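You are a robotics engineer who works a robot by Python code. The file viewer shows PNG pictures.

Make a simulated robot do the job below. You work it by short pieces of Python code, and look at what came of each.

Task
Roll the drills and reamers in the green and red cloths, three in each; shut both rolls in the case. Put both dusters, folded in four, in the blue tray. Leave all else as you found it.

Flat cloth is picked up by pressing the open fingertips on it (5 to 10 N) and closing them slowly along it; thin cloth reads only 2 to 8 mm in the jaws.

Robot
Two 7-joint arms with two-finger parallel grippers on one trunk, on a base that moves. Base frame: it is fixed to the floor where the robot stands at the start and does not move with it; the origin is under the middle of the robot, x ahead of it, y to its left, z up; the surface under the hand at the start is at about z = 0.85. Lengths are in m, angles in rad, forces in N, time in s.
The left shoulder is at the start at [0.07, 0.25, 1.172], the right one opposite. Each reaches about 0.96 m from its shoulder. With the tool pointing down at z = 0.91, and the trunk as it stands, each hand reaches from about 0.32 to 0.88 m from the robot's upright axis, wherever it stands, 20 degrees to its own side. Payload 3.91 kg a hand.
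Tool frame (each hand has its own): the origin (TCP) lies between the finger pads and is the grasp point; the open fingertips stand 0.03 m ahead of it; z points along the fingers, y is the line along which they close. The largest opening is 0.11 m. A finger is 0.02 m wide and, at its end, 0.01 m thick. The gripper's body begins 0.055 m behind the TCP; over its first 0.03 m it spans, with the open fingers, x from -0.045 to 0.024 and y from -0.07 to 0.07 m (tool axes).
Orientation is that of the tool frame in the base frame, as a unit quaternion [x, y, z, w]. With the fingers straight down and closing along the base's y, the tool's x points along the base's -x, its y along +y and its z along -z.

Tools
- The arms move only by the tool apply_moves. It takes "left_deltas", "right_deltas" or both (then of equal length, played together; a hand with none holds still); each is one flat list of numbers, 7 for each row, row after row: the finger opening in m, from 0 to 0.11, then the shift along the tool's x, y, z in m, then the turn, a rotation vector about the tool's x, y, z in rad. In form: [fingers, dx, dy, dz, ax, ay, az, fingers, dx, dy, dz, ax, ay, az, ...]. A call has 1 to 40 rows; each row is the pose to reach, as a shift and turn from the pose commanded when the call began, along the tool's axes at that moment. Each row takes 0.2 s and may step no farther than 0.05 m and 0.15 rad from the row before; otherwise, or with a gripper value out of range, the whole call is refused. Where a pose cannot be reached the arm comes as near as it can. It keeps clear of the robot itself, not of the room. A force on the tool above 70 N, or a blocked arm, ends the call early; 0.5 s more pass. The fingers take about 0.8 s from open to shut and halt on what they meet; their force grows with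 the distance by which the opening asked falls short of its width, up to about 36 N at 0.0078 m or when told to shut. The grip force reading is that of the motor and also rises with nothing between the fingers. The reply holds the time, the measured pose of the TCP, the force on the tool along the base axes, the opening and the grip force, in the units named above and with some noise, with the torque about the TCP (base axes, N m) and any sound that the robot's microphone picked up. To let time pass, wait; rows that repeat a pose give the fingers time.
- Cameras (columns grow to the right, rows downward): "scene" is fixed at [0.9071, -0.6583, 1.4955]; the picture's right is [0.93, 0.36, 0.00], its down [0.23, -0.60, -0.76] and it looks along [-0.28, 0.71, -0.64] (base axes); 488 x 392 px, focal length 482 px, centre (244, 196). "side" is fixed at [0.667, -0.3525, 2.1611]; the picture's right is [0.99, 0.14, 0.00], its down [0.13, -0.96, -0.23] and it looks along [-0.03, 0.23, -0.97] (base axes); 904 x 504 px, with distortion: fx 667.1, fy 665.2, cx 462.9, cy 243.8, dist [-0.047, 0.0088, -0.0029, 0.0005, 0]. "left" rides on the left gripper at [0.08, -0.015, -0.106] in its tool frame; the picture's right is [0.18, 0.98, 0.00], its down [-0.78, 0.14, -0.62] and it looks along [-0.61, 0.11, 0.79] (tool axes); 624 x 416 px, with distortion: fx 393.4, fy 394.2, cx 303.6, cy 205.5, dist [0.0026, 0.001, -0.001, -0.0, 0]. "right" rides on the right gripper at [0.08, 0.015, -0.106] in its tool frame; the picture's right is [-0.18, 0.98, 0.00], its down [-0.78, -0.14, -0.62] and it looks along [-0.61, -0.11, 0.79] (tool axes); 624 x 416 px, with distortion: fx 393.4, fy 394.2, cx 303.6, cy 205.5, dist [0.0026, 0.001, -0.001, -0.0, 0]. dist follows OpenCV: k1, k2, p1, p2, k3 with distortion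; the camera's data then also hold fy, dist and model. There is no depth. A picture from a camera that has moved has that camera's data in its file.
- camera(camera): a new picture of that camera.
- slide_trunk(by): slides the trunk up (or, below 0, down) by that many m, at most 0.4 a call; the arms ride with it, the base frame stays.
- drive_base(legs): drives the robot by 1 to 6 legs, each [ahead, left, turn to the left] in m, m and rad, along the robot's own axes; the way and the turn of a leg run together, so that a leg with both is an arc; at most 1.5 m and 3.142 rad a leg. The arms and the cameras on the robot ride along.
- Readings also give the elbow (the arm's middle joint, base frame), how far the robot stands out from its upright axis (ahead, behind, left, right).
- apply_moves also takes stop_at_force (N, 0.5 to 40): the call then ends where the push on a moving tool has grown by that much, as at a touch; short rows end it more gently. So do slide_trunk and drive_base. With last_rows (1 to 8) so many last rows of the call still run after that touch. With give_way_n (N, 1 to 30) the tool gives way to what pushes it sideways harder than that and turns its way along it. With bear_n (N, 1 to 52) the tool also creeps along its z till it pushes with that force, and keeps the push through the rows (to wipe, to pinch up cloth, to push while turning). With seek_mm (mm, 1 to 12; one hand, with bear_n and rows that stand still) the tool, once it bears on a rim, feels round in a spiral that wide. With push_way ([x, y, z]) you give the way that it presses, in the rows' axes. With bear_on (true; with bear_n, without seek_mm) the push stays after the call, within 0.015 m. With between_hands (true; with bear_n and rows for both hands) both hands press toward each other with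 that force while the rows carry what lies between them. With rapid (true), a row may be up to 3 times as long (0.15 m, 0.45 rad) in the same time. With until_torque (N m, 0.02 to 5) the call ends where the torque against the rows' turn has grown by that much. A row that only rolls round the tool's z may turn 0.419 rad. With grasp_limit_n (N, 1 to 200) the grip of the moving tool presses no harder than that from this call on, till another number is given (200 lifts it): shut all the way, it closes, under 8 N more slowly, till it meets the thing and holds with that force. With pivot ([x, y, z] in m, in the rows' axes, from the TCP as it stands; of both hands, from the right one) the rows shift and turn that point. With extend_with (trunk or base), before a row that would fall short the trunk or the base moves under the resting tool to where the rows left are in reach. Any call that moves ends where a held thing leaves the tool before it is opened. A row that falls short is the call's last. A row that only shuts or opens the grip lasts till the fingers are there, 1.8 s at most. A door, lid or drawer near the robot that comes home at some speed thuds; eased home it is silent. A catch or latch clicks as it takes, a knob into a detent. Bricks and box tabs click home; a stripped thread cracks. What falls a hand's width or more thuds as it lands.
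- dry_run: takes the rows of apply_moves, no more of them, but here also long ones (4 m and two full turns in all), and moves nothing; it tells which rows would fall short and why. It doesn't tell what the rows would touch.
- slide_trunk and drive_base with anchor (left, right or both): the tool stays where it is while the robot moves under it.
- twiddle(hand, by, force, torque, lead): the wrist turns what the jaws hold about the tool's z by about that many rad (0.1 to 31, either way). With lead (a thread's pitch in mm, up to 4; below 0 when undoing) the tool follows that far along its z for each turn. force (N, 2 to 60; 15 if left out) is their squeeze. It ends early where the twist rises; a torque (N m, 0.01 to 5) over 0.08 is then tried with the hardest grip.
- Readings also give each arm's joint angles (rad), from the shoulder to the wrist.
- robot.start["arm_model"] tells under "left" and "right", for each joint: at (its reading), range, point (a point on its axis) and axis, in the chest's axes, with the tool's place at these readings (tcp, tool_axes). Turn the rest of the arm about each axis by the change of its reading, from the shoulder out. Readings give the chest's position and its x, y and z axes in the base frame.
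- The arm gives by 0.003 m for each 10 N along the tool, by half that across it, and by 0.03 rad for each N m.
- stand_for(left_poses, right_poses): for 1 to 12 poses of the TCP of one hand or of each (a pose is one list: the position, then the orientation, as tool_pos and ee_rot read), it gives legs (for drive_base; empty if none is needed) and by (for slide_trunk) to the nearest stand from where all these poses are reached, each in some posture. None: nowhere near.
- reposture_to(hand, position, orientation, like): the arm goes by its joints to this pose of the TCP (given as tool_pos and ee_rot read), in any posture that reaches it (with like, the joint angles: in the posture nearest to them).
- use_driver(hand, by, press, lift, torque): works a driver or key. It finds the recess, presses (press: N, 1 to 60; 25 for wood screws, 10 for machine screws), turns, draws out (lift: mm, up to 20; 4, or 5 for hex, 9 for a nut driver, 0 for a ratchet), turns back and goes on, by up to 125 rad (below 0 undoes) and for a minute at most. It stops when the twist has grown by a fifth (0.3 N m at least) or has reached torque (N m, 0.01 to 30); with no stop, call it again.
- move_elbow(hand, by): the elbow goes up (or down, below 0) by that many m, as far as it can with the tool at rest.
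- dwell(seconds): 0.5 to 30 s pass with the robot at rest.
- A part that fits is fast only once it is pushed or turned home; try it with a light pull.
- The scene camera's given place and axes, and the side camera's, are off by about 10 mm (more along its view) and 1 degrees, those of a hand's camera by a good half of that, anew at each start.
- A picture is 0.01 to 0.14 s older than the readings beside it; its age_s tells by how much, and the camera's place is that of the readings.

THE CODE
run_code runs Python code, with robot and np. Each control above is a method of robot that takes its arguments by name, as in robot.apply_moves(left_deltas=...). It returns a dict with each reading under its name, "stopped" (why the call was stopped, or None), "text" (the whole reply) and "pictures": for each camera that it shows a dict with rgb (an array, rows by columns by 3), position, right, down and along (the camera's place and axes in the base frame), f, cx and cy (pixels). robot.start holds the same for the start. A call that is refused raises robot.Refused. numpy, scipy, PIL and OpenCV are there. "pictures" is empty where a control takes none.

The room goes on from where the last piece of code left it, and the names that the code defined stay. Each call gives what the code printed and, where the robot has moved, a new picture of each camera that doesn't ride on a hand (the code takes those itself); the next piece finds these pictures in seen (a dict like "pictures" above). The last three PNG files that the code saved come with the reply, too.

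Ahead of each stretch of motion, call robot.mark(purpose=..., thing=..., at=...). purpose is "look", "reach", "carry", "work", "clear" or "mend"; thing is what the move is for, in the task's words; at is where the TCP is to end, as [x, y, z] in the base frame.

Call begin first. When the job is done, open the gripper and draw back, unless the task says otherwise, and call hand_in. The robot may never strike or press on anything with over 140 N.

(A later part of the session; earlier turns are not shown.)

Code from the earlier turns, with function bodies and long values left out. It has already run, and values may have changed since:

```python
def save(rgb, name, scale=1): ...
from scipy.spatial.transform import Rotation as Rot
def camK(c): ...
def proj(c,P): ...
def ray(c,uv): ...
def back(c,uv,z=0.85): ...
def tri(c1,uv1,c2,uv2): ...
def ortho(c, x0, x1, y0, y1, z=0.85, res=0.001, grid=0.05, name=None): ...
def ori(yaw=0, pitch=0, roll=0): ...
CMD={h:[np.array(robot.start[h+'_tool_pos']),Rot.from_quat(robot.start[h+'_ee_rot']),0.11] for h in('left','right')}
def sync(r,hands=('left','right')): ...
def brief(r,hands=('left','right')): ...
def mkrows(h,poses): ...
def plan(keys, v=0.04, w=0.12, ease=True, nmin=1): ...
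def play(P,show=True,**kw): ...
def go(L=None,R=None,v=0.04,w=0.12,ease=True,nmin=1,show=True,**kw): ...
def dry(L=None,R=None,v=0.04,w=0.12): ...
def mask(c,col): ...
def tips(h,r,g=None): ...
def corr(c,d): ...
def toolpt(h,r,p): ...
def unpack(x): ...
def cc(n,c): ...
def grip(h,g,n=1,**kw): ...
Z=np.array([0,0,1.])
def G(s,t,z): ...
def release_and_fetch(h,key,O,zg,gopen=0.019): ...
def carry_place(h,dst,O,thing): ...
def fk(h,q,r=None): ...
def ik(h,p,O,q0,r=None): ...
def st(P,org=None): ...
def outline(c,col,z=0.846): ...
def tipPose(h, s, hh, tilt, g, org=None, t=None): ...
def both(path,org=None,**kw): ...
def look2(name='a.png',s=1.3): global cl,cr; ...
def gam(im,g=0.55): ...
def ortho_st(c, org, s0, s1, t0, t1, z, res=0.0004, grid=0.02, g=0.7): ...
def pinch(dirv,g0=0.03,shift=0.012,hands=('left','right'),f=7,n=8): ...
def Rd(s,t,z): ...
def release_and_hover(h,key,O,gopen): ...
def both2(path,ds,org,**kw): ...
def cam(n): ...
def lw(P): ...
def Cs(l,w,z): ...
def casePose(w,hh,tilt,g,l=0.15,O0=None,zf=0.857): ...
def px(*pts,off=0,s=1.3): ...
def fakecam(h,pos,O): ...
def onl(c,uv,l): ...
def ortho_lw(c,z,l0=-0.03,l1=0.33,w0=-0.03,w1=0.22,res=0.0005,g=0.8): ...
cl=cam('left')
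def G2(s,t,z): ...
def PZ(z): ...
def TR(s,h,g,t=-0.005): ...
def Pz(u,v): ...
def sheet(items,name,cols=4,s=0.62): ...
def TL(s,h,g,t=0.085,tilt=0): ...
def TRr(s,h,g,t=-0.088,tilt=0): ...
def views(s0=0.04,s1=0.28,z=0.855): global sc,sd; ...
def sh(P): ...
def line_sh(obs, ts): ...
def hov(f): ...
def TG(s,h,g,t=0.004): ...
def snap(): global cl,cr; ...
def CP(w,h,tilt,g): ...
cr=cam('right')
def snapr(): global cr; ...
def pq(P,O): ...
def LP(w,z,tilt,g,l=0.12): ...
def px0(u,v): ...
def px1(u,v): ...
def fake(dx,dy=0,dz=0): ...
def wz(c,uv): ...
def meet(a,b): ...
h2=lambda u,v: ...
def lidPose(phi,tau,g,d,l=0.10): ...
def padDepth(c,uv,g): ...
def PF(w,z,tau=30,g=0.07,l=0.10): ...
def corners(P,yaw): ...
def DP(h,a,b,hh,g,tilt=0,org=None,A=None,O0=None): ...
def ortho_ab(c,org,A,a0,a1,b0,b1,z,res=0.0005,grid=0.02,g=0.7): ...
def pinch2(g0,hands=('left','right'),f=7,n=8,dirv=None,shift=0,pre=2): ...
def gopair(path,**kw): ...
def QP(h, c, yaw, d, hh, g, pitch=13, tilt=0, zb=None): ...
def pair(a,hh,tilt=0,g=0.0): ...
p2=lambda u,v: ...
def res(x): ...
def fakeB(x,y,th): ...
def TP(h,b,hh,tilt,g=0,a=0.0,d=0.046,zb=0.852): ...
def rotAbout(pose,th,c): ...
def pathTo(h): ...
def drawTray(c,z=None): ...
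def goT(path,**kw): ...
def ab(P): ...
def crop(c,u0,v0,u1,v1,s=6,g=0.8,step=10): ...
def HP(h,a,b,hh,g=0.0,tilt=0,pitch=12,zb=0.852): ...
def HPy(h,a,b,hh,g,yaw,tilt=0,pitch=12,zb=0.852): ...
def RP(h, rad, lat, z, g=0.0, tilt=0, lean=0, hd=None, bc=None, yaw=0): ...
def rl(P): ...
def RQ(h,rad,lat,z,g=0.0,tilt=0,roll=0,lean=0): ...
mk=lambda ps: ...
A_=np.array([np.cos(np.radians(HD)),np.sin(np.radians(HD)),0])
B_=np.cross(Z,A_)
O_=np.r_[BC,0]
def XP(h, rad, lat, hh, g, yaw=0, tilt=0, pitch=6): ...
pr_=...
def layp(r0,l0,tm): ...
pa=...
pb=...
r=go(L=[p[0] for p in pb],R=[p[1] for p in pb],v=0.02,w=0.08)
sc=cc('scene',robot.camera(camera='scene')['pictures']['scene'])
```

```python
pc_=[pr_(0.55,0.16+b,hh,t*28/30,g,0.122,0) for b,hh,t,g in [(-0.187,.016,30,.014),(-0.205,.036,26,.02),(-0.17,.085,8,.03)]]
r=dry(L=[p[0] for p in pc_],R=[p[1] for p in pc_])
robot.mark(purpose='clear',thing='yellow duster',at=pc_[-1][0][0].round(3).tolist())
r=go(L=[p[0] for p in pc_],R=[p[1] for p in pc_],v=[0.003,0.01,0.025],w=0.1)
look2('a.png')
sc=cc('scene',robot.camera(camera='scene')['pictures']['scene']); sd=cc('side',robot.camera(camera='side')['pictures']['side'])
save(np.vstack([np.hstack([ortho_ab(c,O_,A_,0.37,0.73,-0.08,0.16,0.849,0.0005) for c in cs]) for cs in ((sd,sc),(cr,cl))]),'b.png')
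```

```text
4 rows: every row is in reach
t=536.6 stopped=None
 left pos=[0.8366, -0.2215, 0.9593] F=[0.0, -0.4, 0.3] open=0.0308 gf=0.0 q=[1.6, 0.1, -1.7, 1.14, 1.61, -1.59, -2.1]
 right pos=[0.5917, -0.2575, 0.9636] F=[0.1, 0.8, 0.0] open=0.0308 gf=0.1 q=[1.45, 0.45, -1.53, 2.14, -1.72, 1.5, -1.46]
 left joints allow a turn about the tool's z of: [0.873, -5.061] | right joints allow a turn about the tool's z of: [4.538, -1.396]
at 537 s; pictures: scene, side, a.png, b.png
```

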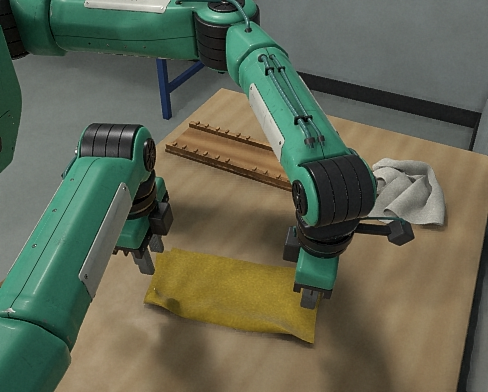

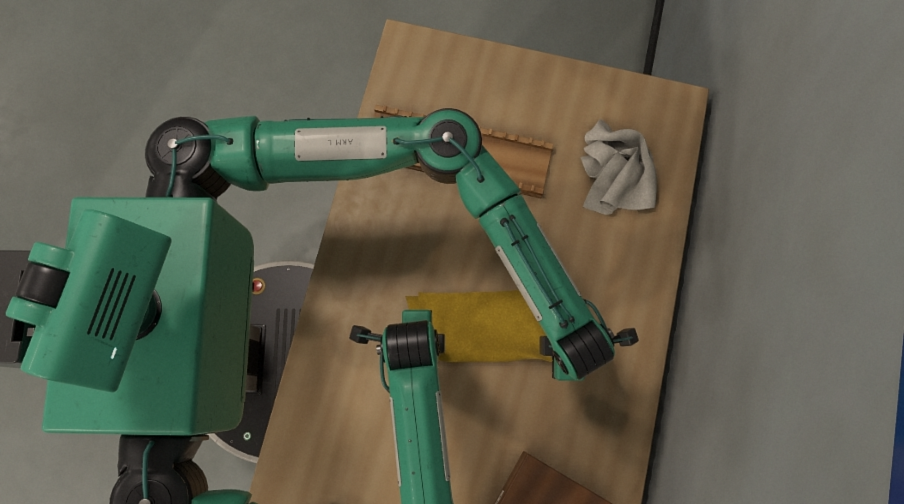

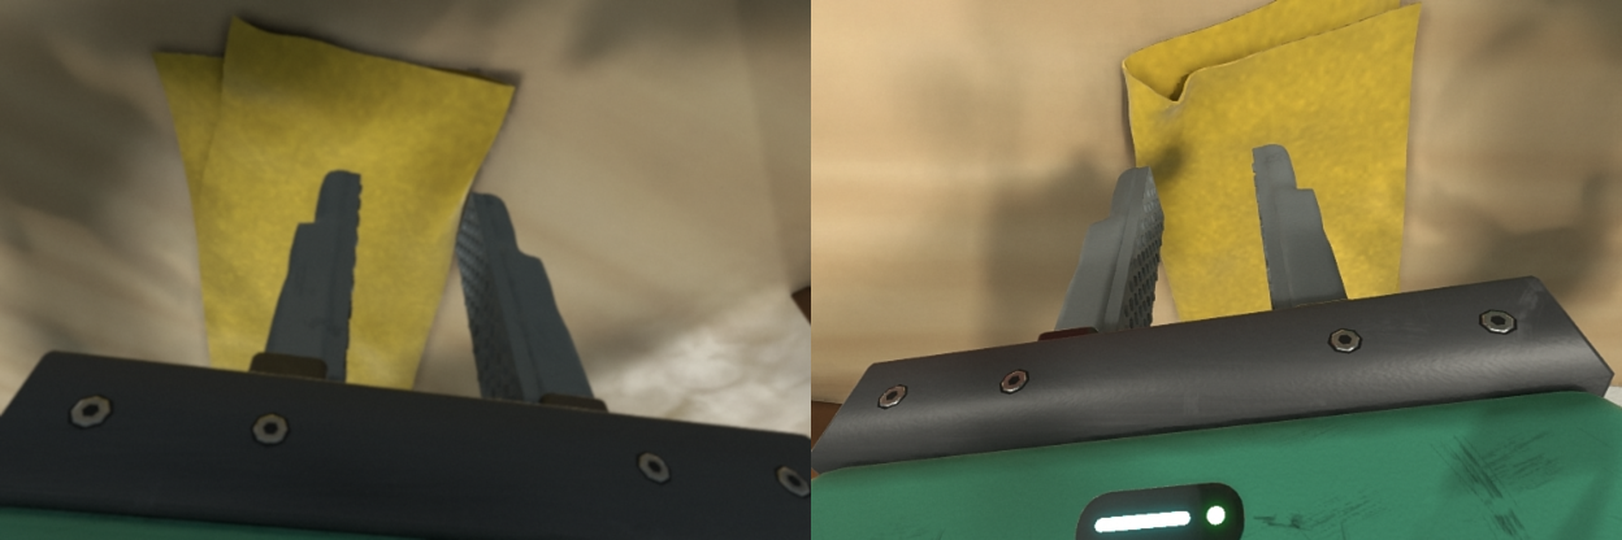

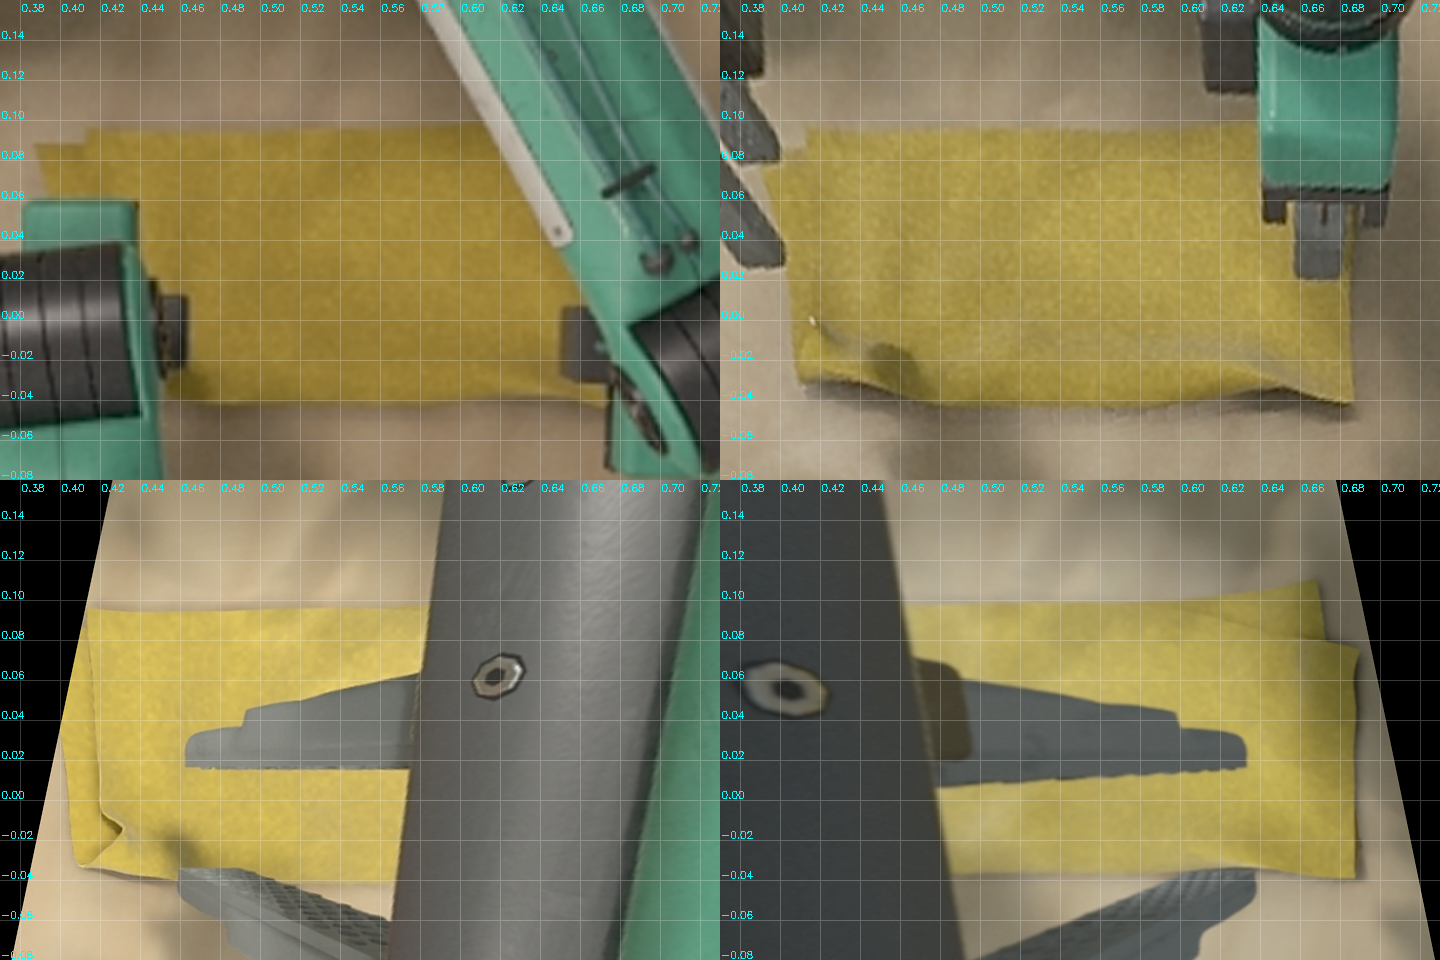

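```python
Pm=back(cl,[(233/1.3,16/1.3),(155/1.3,54/1.3),(518/1.3,87/1.3),(222/1.3,57/1.3),(300/1.3,38/1.3)],0.849); print(rl(Pm))
robot.mark(purpose='mend',thing='yellow duster',at=XP('left',0.676,0.051,0,0)[0].round(3).tolist())
r=go(L=[XP('left',0.676,0.04,0.04,0.044,0,2,8),XP('left',0.676,0.0505,0.01,0.044,0,0,10)],v=[0.03,0.015])
look2('a.png'); save(crop(cl,160,40,480,240,4,g=0.6),'b.png')
```

```text
[[ 0.6894  0.0752  0.849 ]
 [ 0.6673  0.1093  0.849 ]
 [ 0.6873 -0.0403  0.849 ]
 [ 0.6725  0.0804  0.849 ]
 [ 0.687   0.0482  0.849 ]]
t=538.3 stopped=None
 left pos=[0.8353, -0.1566, 0.8851] F=[0.0, -0.1, 0.1] open=0.0440 gf=0.1 q=[1.46, 0.23, -1.67, 1.11, 1.66, -1.52, -2.27]
 left joints allow a turn about the tool's z of: [0.698, -5.236]
at 538 s; pictures: scene, side, a.png, b.png
```

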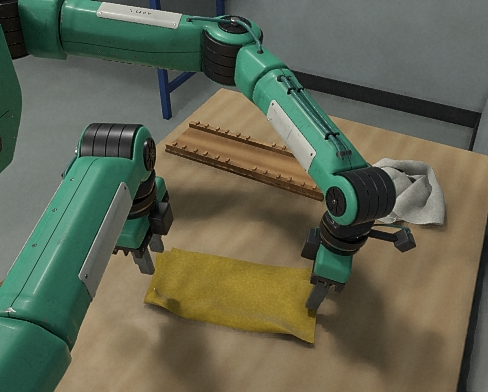

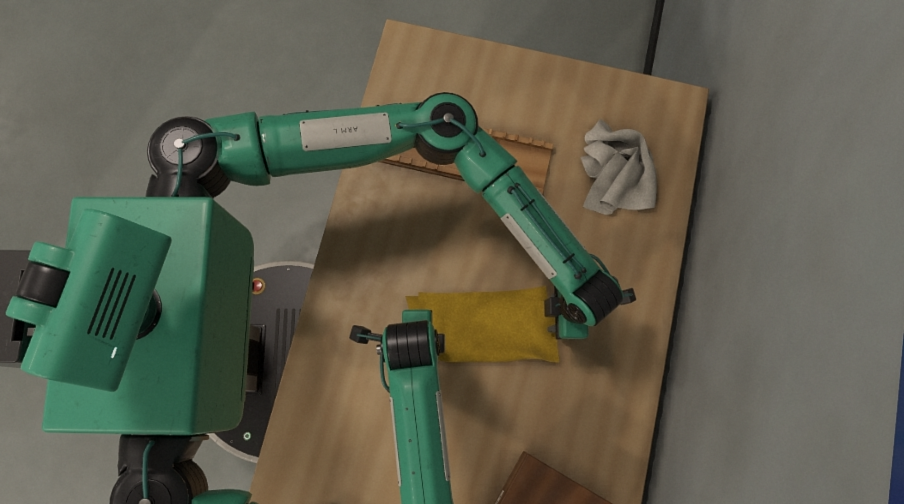

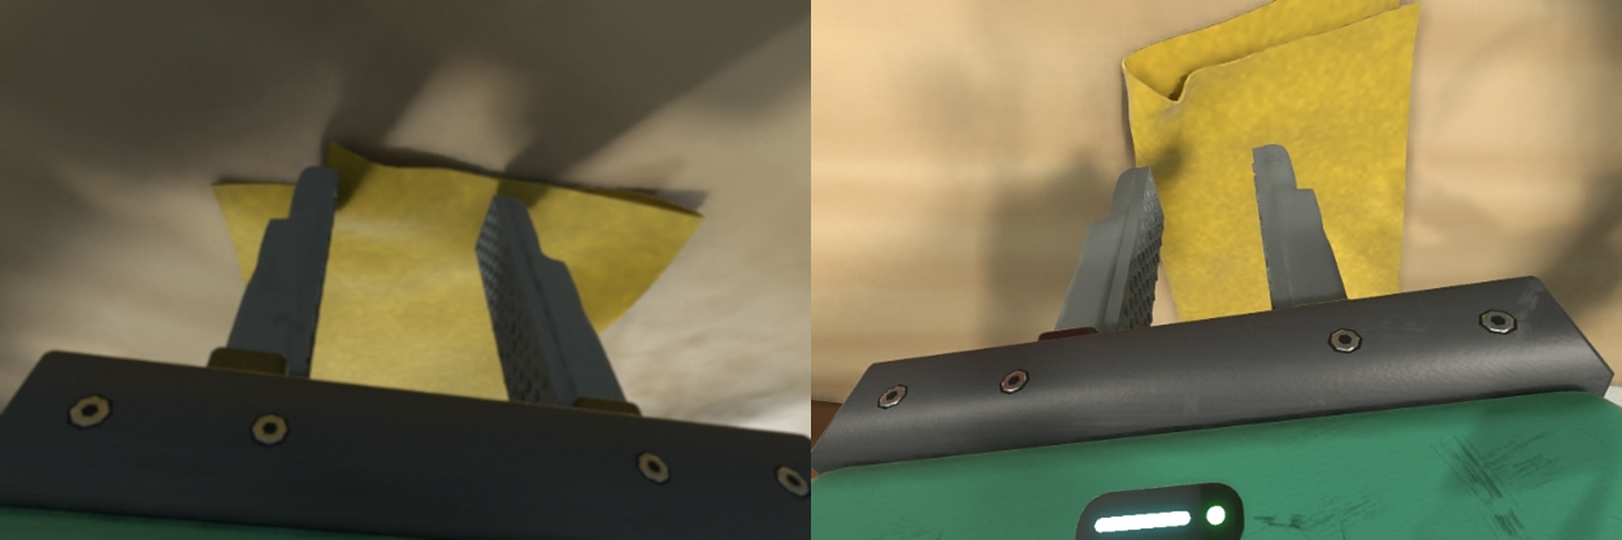

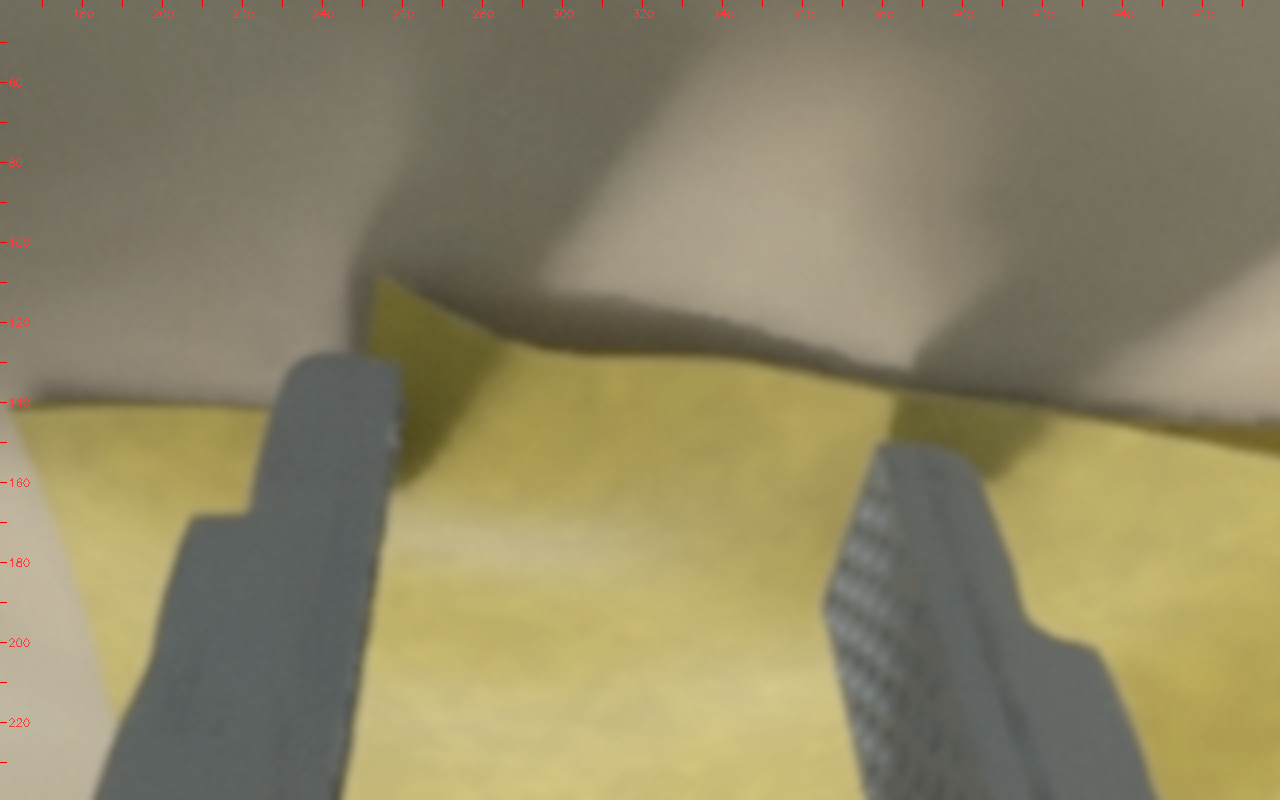

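```python
robot.mark(purpose='mend',thing='yellow duster',at=XP('left',0.674,0.0,0.09,0)[0].round(3).tolist())
p1,O1,_=XP('left',0.6745,0.0495,0.008,0.044,0,0,10)
r=play({'left':[(p1,O1,0.044)]*2+[(p1,O1,0.044*max(0,1-i/9)) for i in range(1,12)]},bear_n=6)
CMD['left'][0]=CMD['left'][0]-Z*0.002
if r['left_opening']>0.0008:
    r=go(L=[XP('left',0.675,0.042,0.025,0,0,0,10),XP('left',0.674,0.015,0.064,0,0,-3,8),XP('left',0.672,-0.008,0.09,0,0,0,8)],v=[0.012,0.02,0.02])
look2('a.png')
```

```text
t=546.0 stopped=None
 left pos=[0.8328, -0.1582, 0.877] F=[-0.2, -1.2, 6.2] open=0.0029 gf=4.2 q=[1.44, 0.23, -1.67, 1.1, 1.66, -1.51, -2.27]
 left joints allow a turn about the tool's z of: [0.698, -5.236]
t=548.1 stopped=None
 left pos=[0.8385, -0.2165, 0.9673] F=[-0.1, -0.5, -0.7] open=0.0022 gf=35.8 q=[1.56, 0.14, -1.61, 1.1, 1.69, -1.6, -2.18]
 left joints allow a turn about the tool's z of: [0.698, -5.236]
at 548 s; pictures: scene, side, a.png
```

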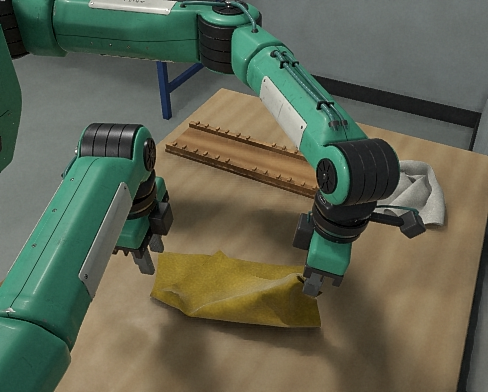

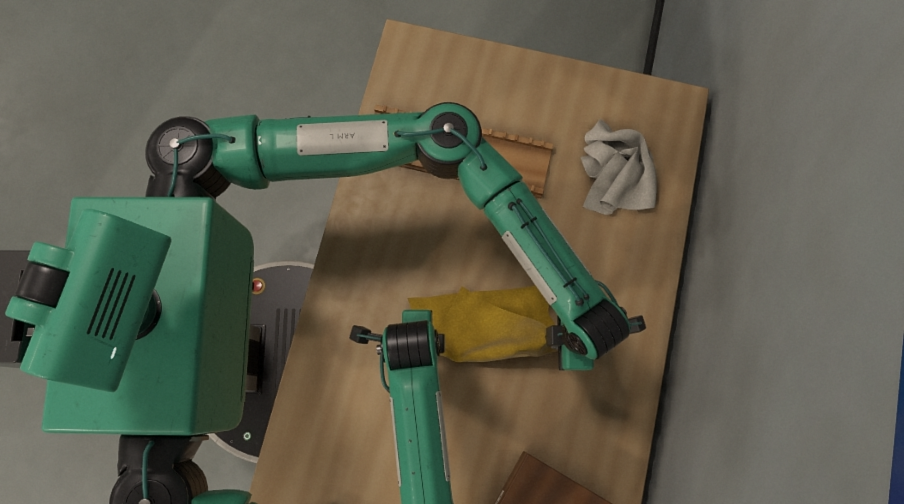

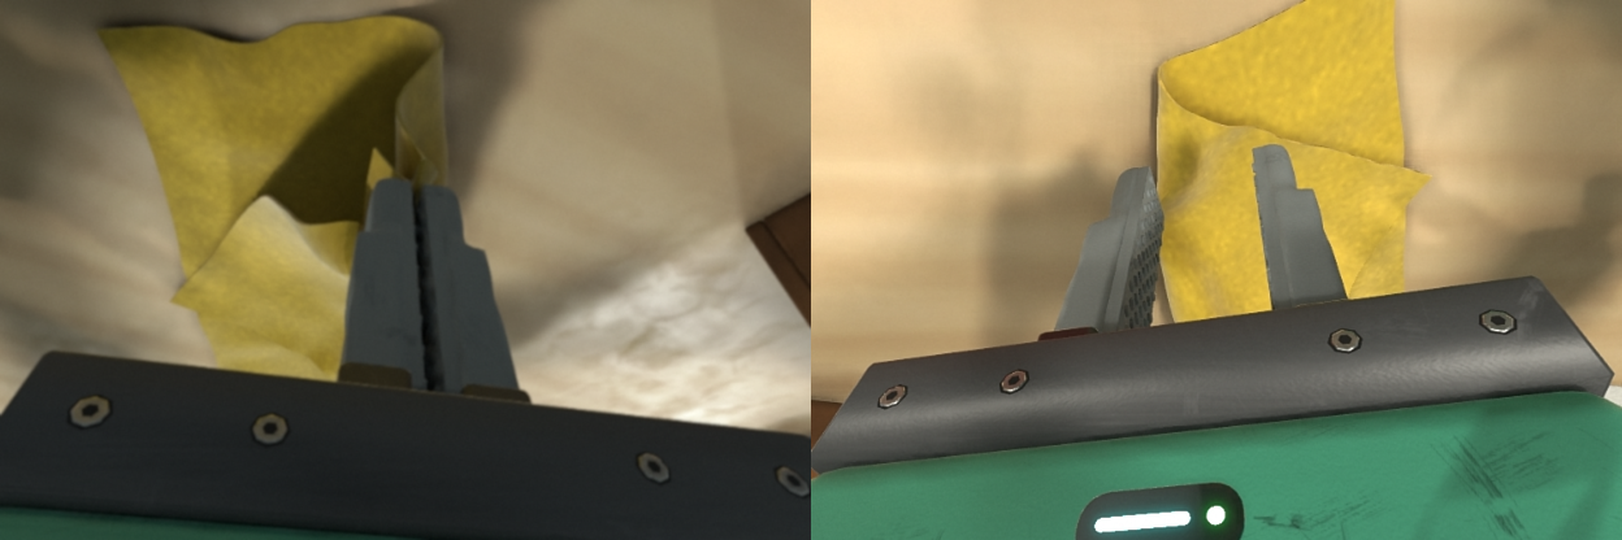

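```python
print(rl(back(cl,[(102/1.3,30/1.3),(440/1.3,35/1.3),(172/1.3,299/1.3)],0.849))); print(rl(back(cr,[((1432-811)/1.3,176/1.3),((1403-811)/1.3,165/1.3),((1160-811)/1.3,66/1.3)],0.849)))
L=[XP('left',0.669,0.022,0.072,0,0,-6,8),XP('left',0.665,0.05,0.04,0,0,-10,8),XP('left',0.662,0.064,0.014,0,0,-8,8)]
R=[XP('right',0.44,0.03,0.08,0.02,0,3,3),XP('right',0.465,0.075,0.065,0.008,0,-3,4),XP('right',0.48,0.10,0.045,0.0,0,-6,5)]
r=dry(L=L,R=R)
if 'every row' in r['text']:
    robot.mark(purpose='mend',thing='yellow duster',at=L[-1][0].round(3).tolist())
    r=go(L=L,R=R,v=0.02,w=0.08)
    look2('a.png')
    sc=cc('scene',robot.camera(camera='scene')['pictures']['scene']); sd=cc('side',robot.camera(camera='side')['pictures']['side'])
    save(np.vstack([np.hstack([ortho_ab(c,O_,A_,0.37,0.73,-0.08,0.16,0.849,0.0005) for c in cs]) for cs in ((sd,sc),(cr,cl))]),'b.png')
```

```text
[[ 0.666   0.1151  0.849 ]
 [ 0.6888 -0.0162  0.849 ]
 [ 0.5002  0.1104  0.849 ]]
[[ 0.5023  0.1102  0.849 ]
 [ 0.4914  0.0937  0.849 ]
 [ 0.4149 -0.0178  0.849 ]]
4 rows: every row is in reach
t=551.0 stopped=None
 left pos=[0.8176, -0.1418, 0.891] F=[-0.1, -0.5, 0.2] open=0.0022 gf=36.1 q=[1.42, 0.37, -1.6, 1.28, 1.66, -1.43, -2.26]
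 right pos=[0.6245, -0.1335, 0.9232] F=[0.4, 1.1, 0.0] open=0.0000 gf=28.6 q=[1.47, 0.03, -1.65, 1.69, -1.76, 1.62, -1.48]
 left joints allow a turn about the tool's z of: [0.698, -5.236] | right joints allow a turn about the tool's z of: [4.538, -1.396]
at 551 s; pictures: scene, side, a.png, b.png
```

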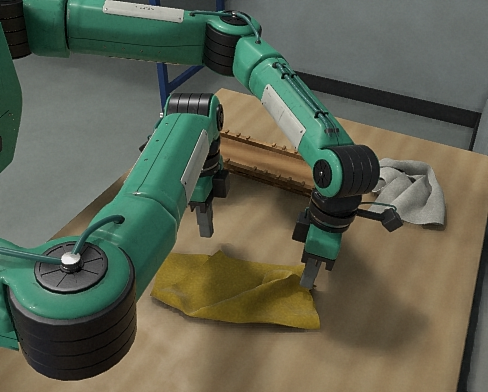

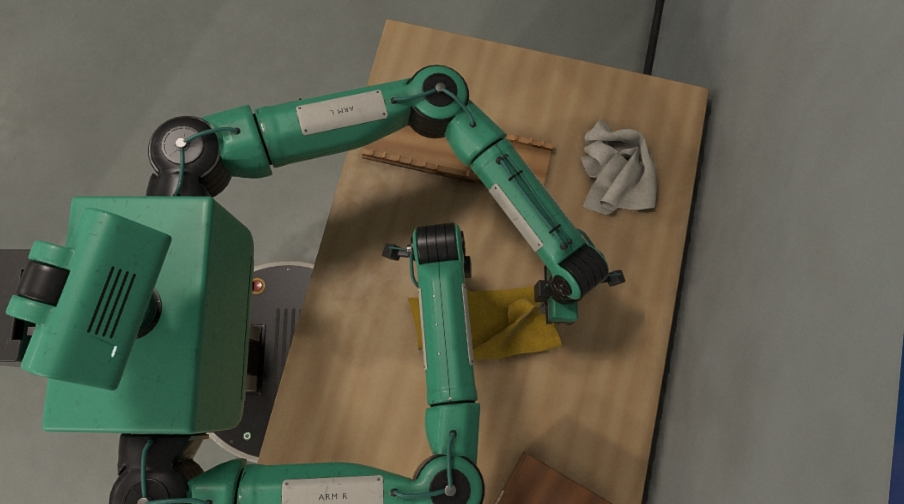

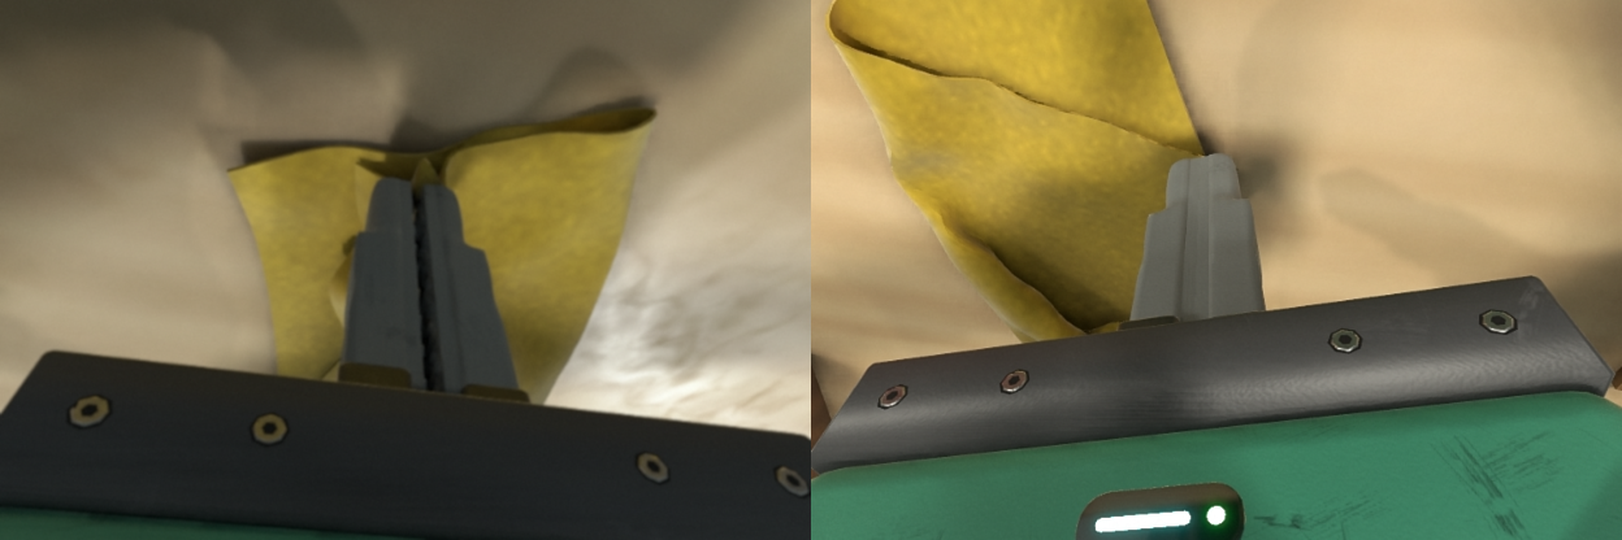

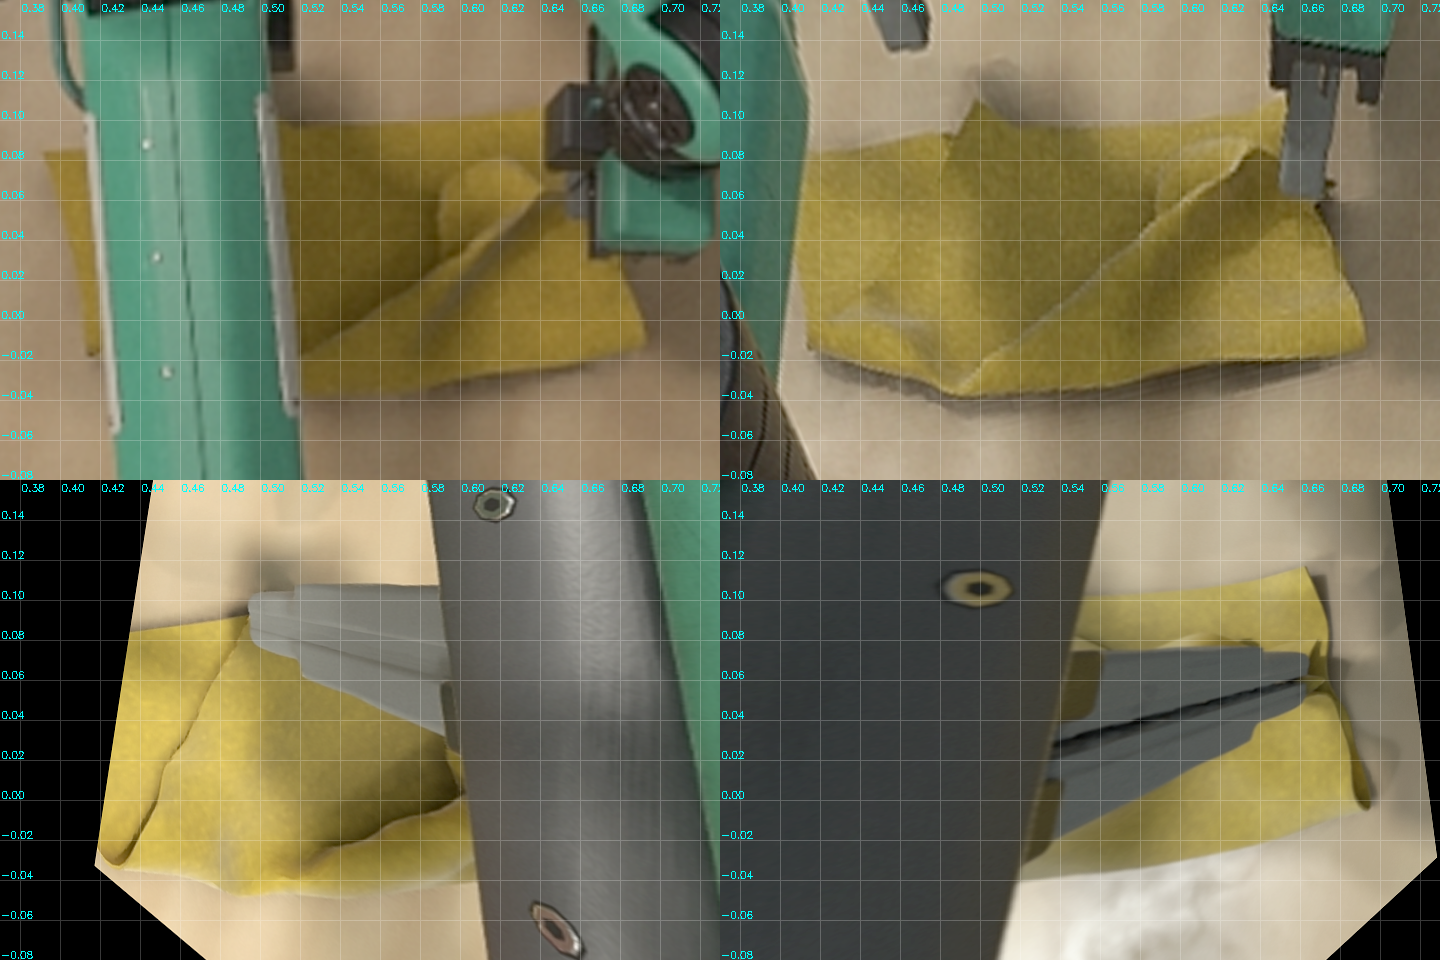

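```python
robot.mark(purpose='mend',thing='yellow duster',at=XP('right',0.442,0.105,0.005,0)[0].round(3).tolist())
R=[XP('right',0.49,0.087,0.032,0.044,-20,-9,3),XP('right',0.4936,0.0814,0.011,0.044,-30,-10,2)]
r=go(R=R,v=0.015,w=0.1)
look2('a.png')
```

```text
t=553.7 stopped=None
 right pos=[0.6449, -0.1488, 0.8897] F=[0.2, 0.9, -0.1] open=0.0440 gf=0.1 q=[1.4, 0.04, -1.65, 1.56, -1.69, 1.66, -1.1]
 right joints allow a turn about the tool's z of: [4.189, -1.92]
at 554 s; pictures: scene, side, a.png
```

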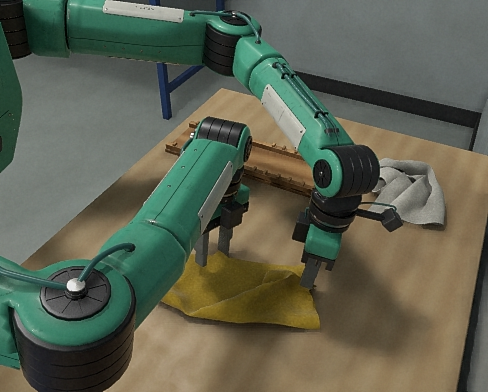

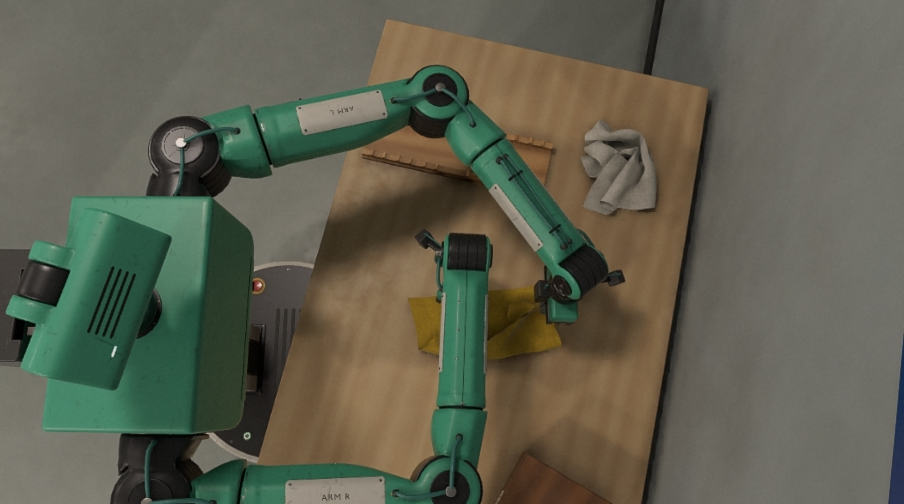

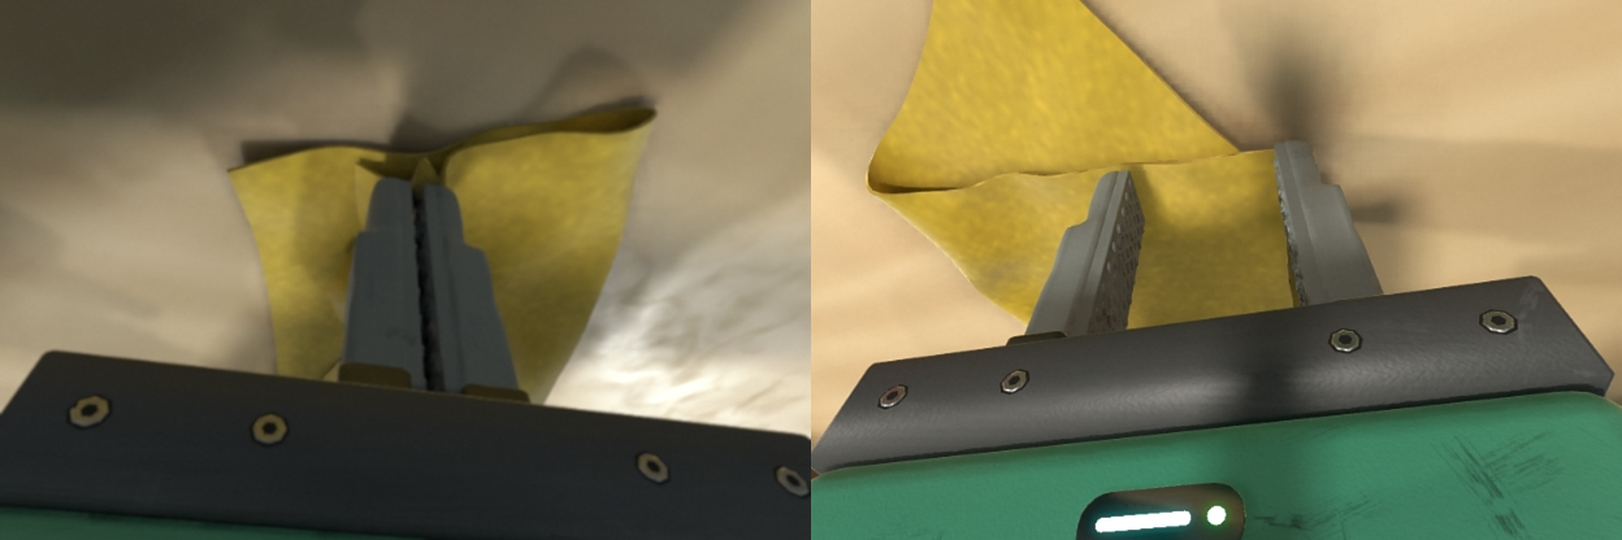

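```python
robot.mark(purpose='mend',thing='yellow duster',at=XP('right',0.444,0.104,0.005,0)[0].round(3).tolist())
st=np.array([0.4962,0.0799,-30]); en=np.array([0.444,0.104,-10])
rows=[XP('right',st[0],st[1],0.009,0.044,st[2],-10,2)]*3+[XP('right',*(st+(en-st)*s)[:2],0.009,0.044,(st+(en-st)*s)[2],-10,2) for s in (0.08,0.2,0.36,0.54,0.72,0.88,1)]
r=play({'right':rows},bear_n=3.5)
look2('a.png')
sc=cc('scene',robot.camera(camera='scene')['pictures']['scene']); sd=cc('side',robot.camera(camera='side')['pictures']['side'])
save(np.vstack([np.hstack([ortho_ab(c,O_,A_,0.37,0.73,-0.08,0.16,0.849,0.0005) for c in cs]) for cs in ((sd,sc),(cr,cl))]),'b.png')
```

```text
t=556.2 stopped=None
 right pos=[0.5907, -0.1344, 0.883] F=[1.1, 1.3, 4.5] open=0.0440 gf=0.0 q=[1.41, -0.01, -1.7, 1.67, -1.73, 1.64, -1.28]
 right joints allow a turn about the tool's z of: [4.363, -1.571]
at 556 s; pictures: scene, side, a.png, b.png
```

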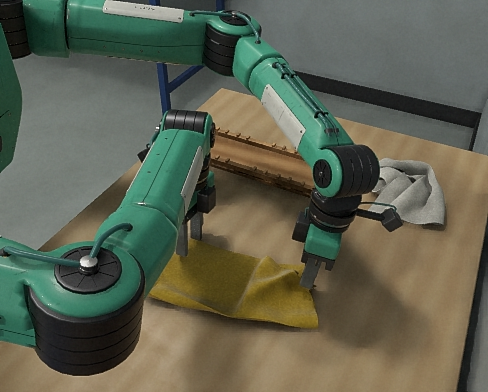

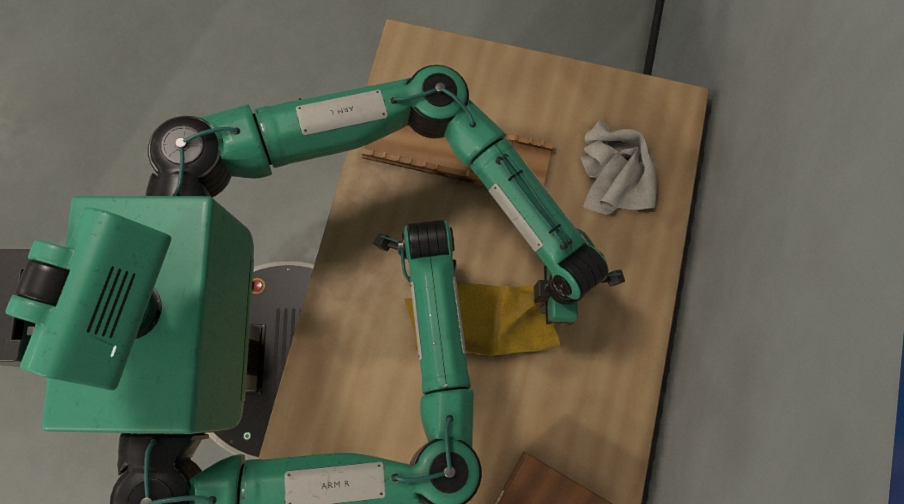

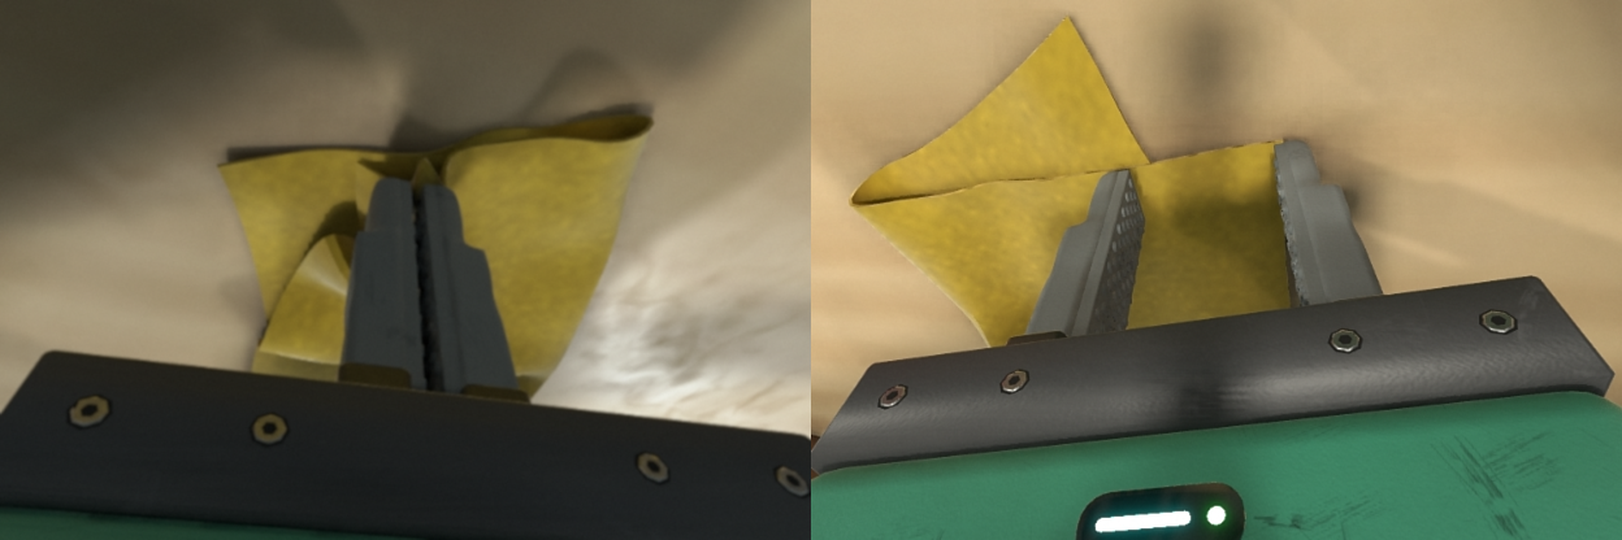

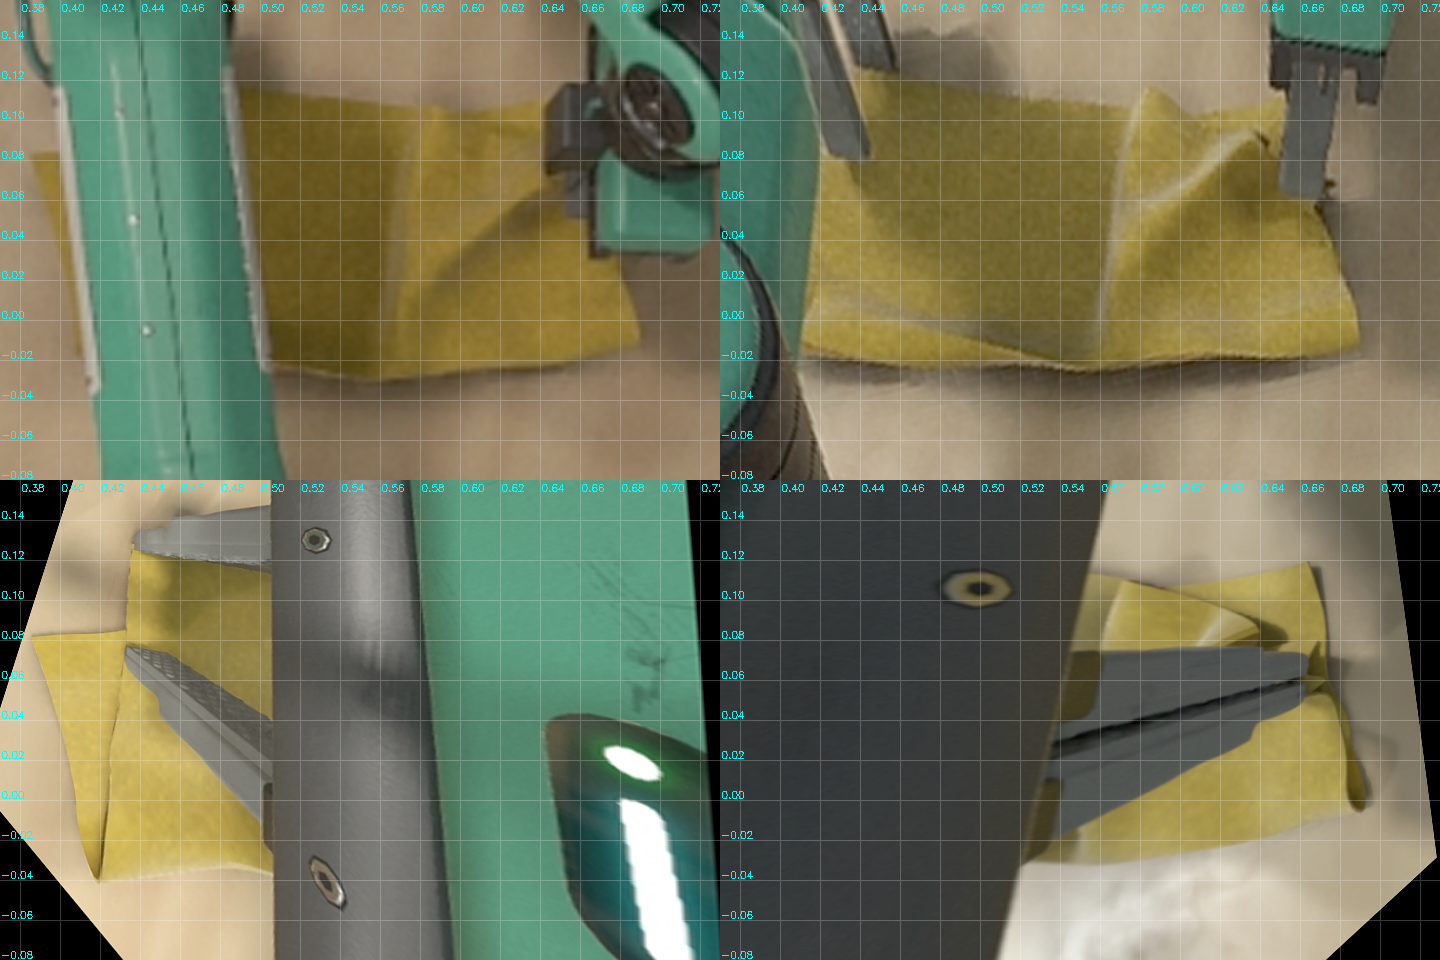

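```python
robot.mark(purpose='mend',thing='yellow duster',at=XP('right',0.44,0.082,0.002,0)[0].round(3).tolist())
p0,O0_,_=CMD['right']; yv=O0_.apply([0,1,0]); yv=yv*np.sign(yv@B_); yh=np.r_[yv[:2],0]/np.linalg.norm(yv[:2]); ax=np.cross(yh,Z)
piv=p0+O0_.apply([0,0,0.03])+yv*0.027
def lev(a):
    Rr=Rot.from_rotvec(ax*np.radians(a)); return piv+Rr.apply(p0-piv),Rr*O0_
print(lev(10)[1].apply([0,1,0]))
p1,O1=lev(10)
rows=[(*lev(5),0.044),(p1,O1,0.044),(p1,O1,0.044)]+[(p1-yh*0.022*min(1,i/9),O1,0.044*max(0,1-i/9)) for i in range(1,12)]
r=play({'right':rows},bear_n=6)
CMD['right'][0]=CMD['right'][0]-Z*0.002
YW=7.4; N_=np.array([0.386,0.082]); u_=np.array([np.cos(np.radians(YW)),np.sin(np.radians(YW))]); v_=np.array([-u_[1],u_[0]])
def UP(h,u,v,hh,g=0,tilt=0,pitch=5,yaw=None):
    q=N_+u*u_+v*v_; return XP(h,q[0],q[1],hh,g,YW if yaw is None else yaw,tilt,pitch)
if r['right_opening']>0.0008:
    r=grip('right',0,1,show=False) if r['right_grasp_force']<25 else r
    R=[UP('right',0.045,-0.025,0.025,yaw=-4),UP('right',0.02,-0.085,0.075,yaw=4),UP('right',0.009,-0.138,0.098)]
    L=[UP('left',0.27,-0.06,0.03,0,-6,8,2),UP('left',0.269,-0.095,0.075,0,-3,7,5),UP('left',0.266,-0.138,0.098)]
    robot.mark(purpose='mend',thing='yellow duster',at=R[-1][0].round(3).tolist())
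    r=go(L=L,R=R,v=[0.012,0.022,0.022],w=0.1)
look2('a.png')
sc=cc('scene',robot.camera(camera='scene')['pictures']['scene']); sd=cc('side',robot.camera(camera='side')['pictures']['side'])
save(np.vstack([np.hstack([ortho_ab(c,O_,A_,0.37,0.73,-0.08,0.16,0.849,0.0005) for c in cs]) for cs in ((sd,sc),(cr,cl))]),'b.png')
```

```text
[ 0.0271711   0.99962553 -0.00324646]
t=559.1 stopped=None
 right pos=[0.5898, -0.1616, 0.8801] F=[0.4, 2.2, 6.1] open=0.0011 gf=0.7 q=[1.38, 0.13, -1.68, 1.84, -1.83, 1.51, -1.25]
 right joints allow a turn about the tool's z of: [4.538, -1.745]
t=562.6 stopped=None
 left pos=[0.8336, -0.2302, 0.9746] F=[0.3, -0.1, -0.1] open=0.0022 gf=35.7 q=[1.57, 0.15, -1.62, 1.17, 1.67, -1.56, -1.99]
 right pos=[0.5807, -0.3006, 0.9781] F=[0.4, 1.0, -0.5] open=0.0000 gf=27.9 q=[1.54, 0.5, -1.58, 2.24, -1.7, 1.57, -1.53]
 left joints allow a turn about the tool's z of: [0.873, -5.061] | right joints allow a turn about the tool's z of: [4.538, -1.396]
at 563 s; pictures: scene, side, a.png, b.png
```

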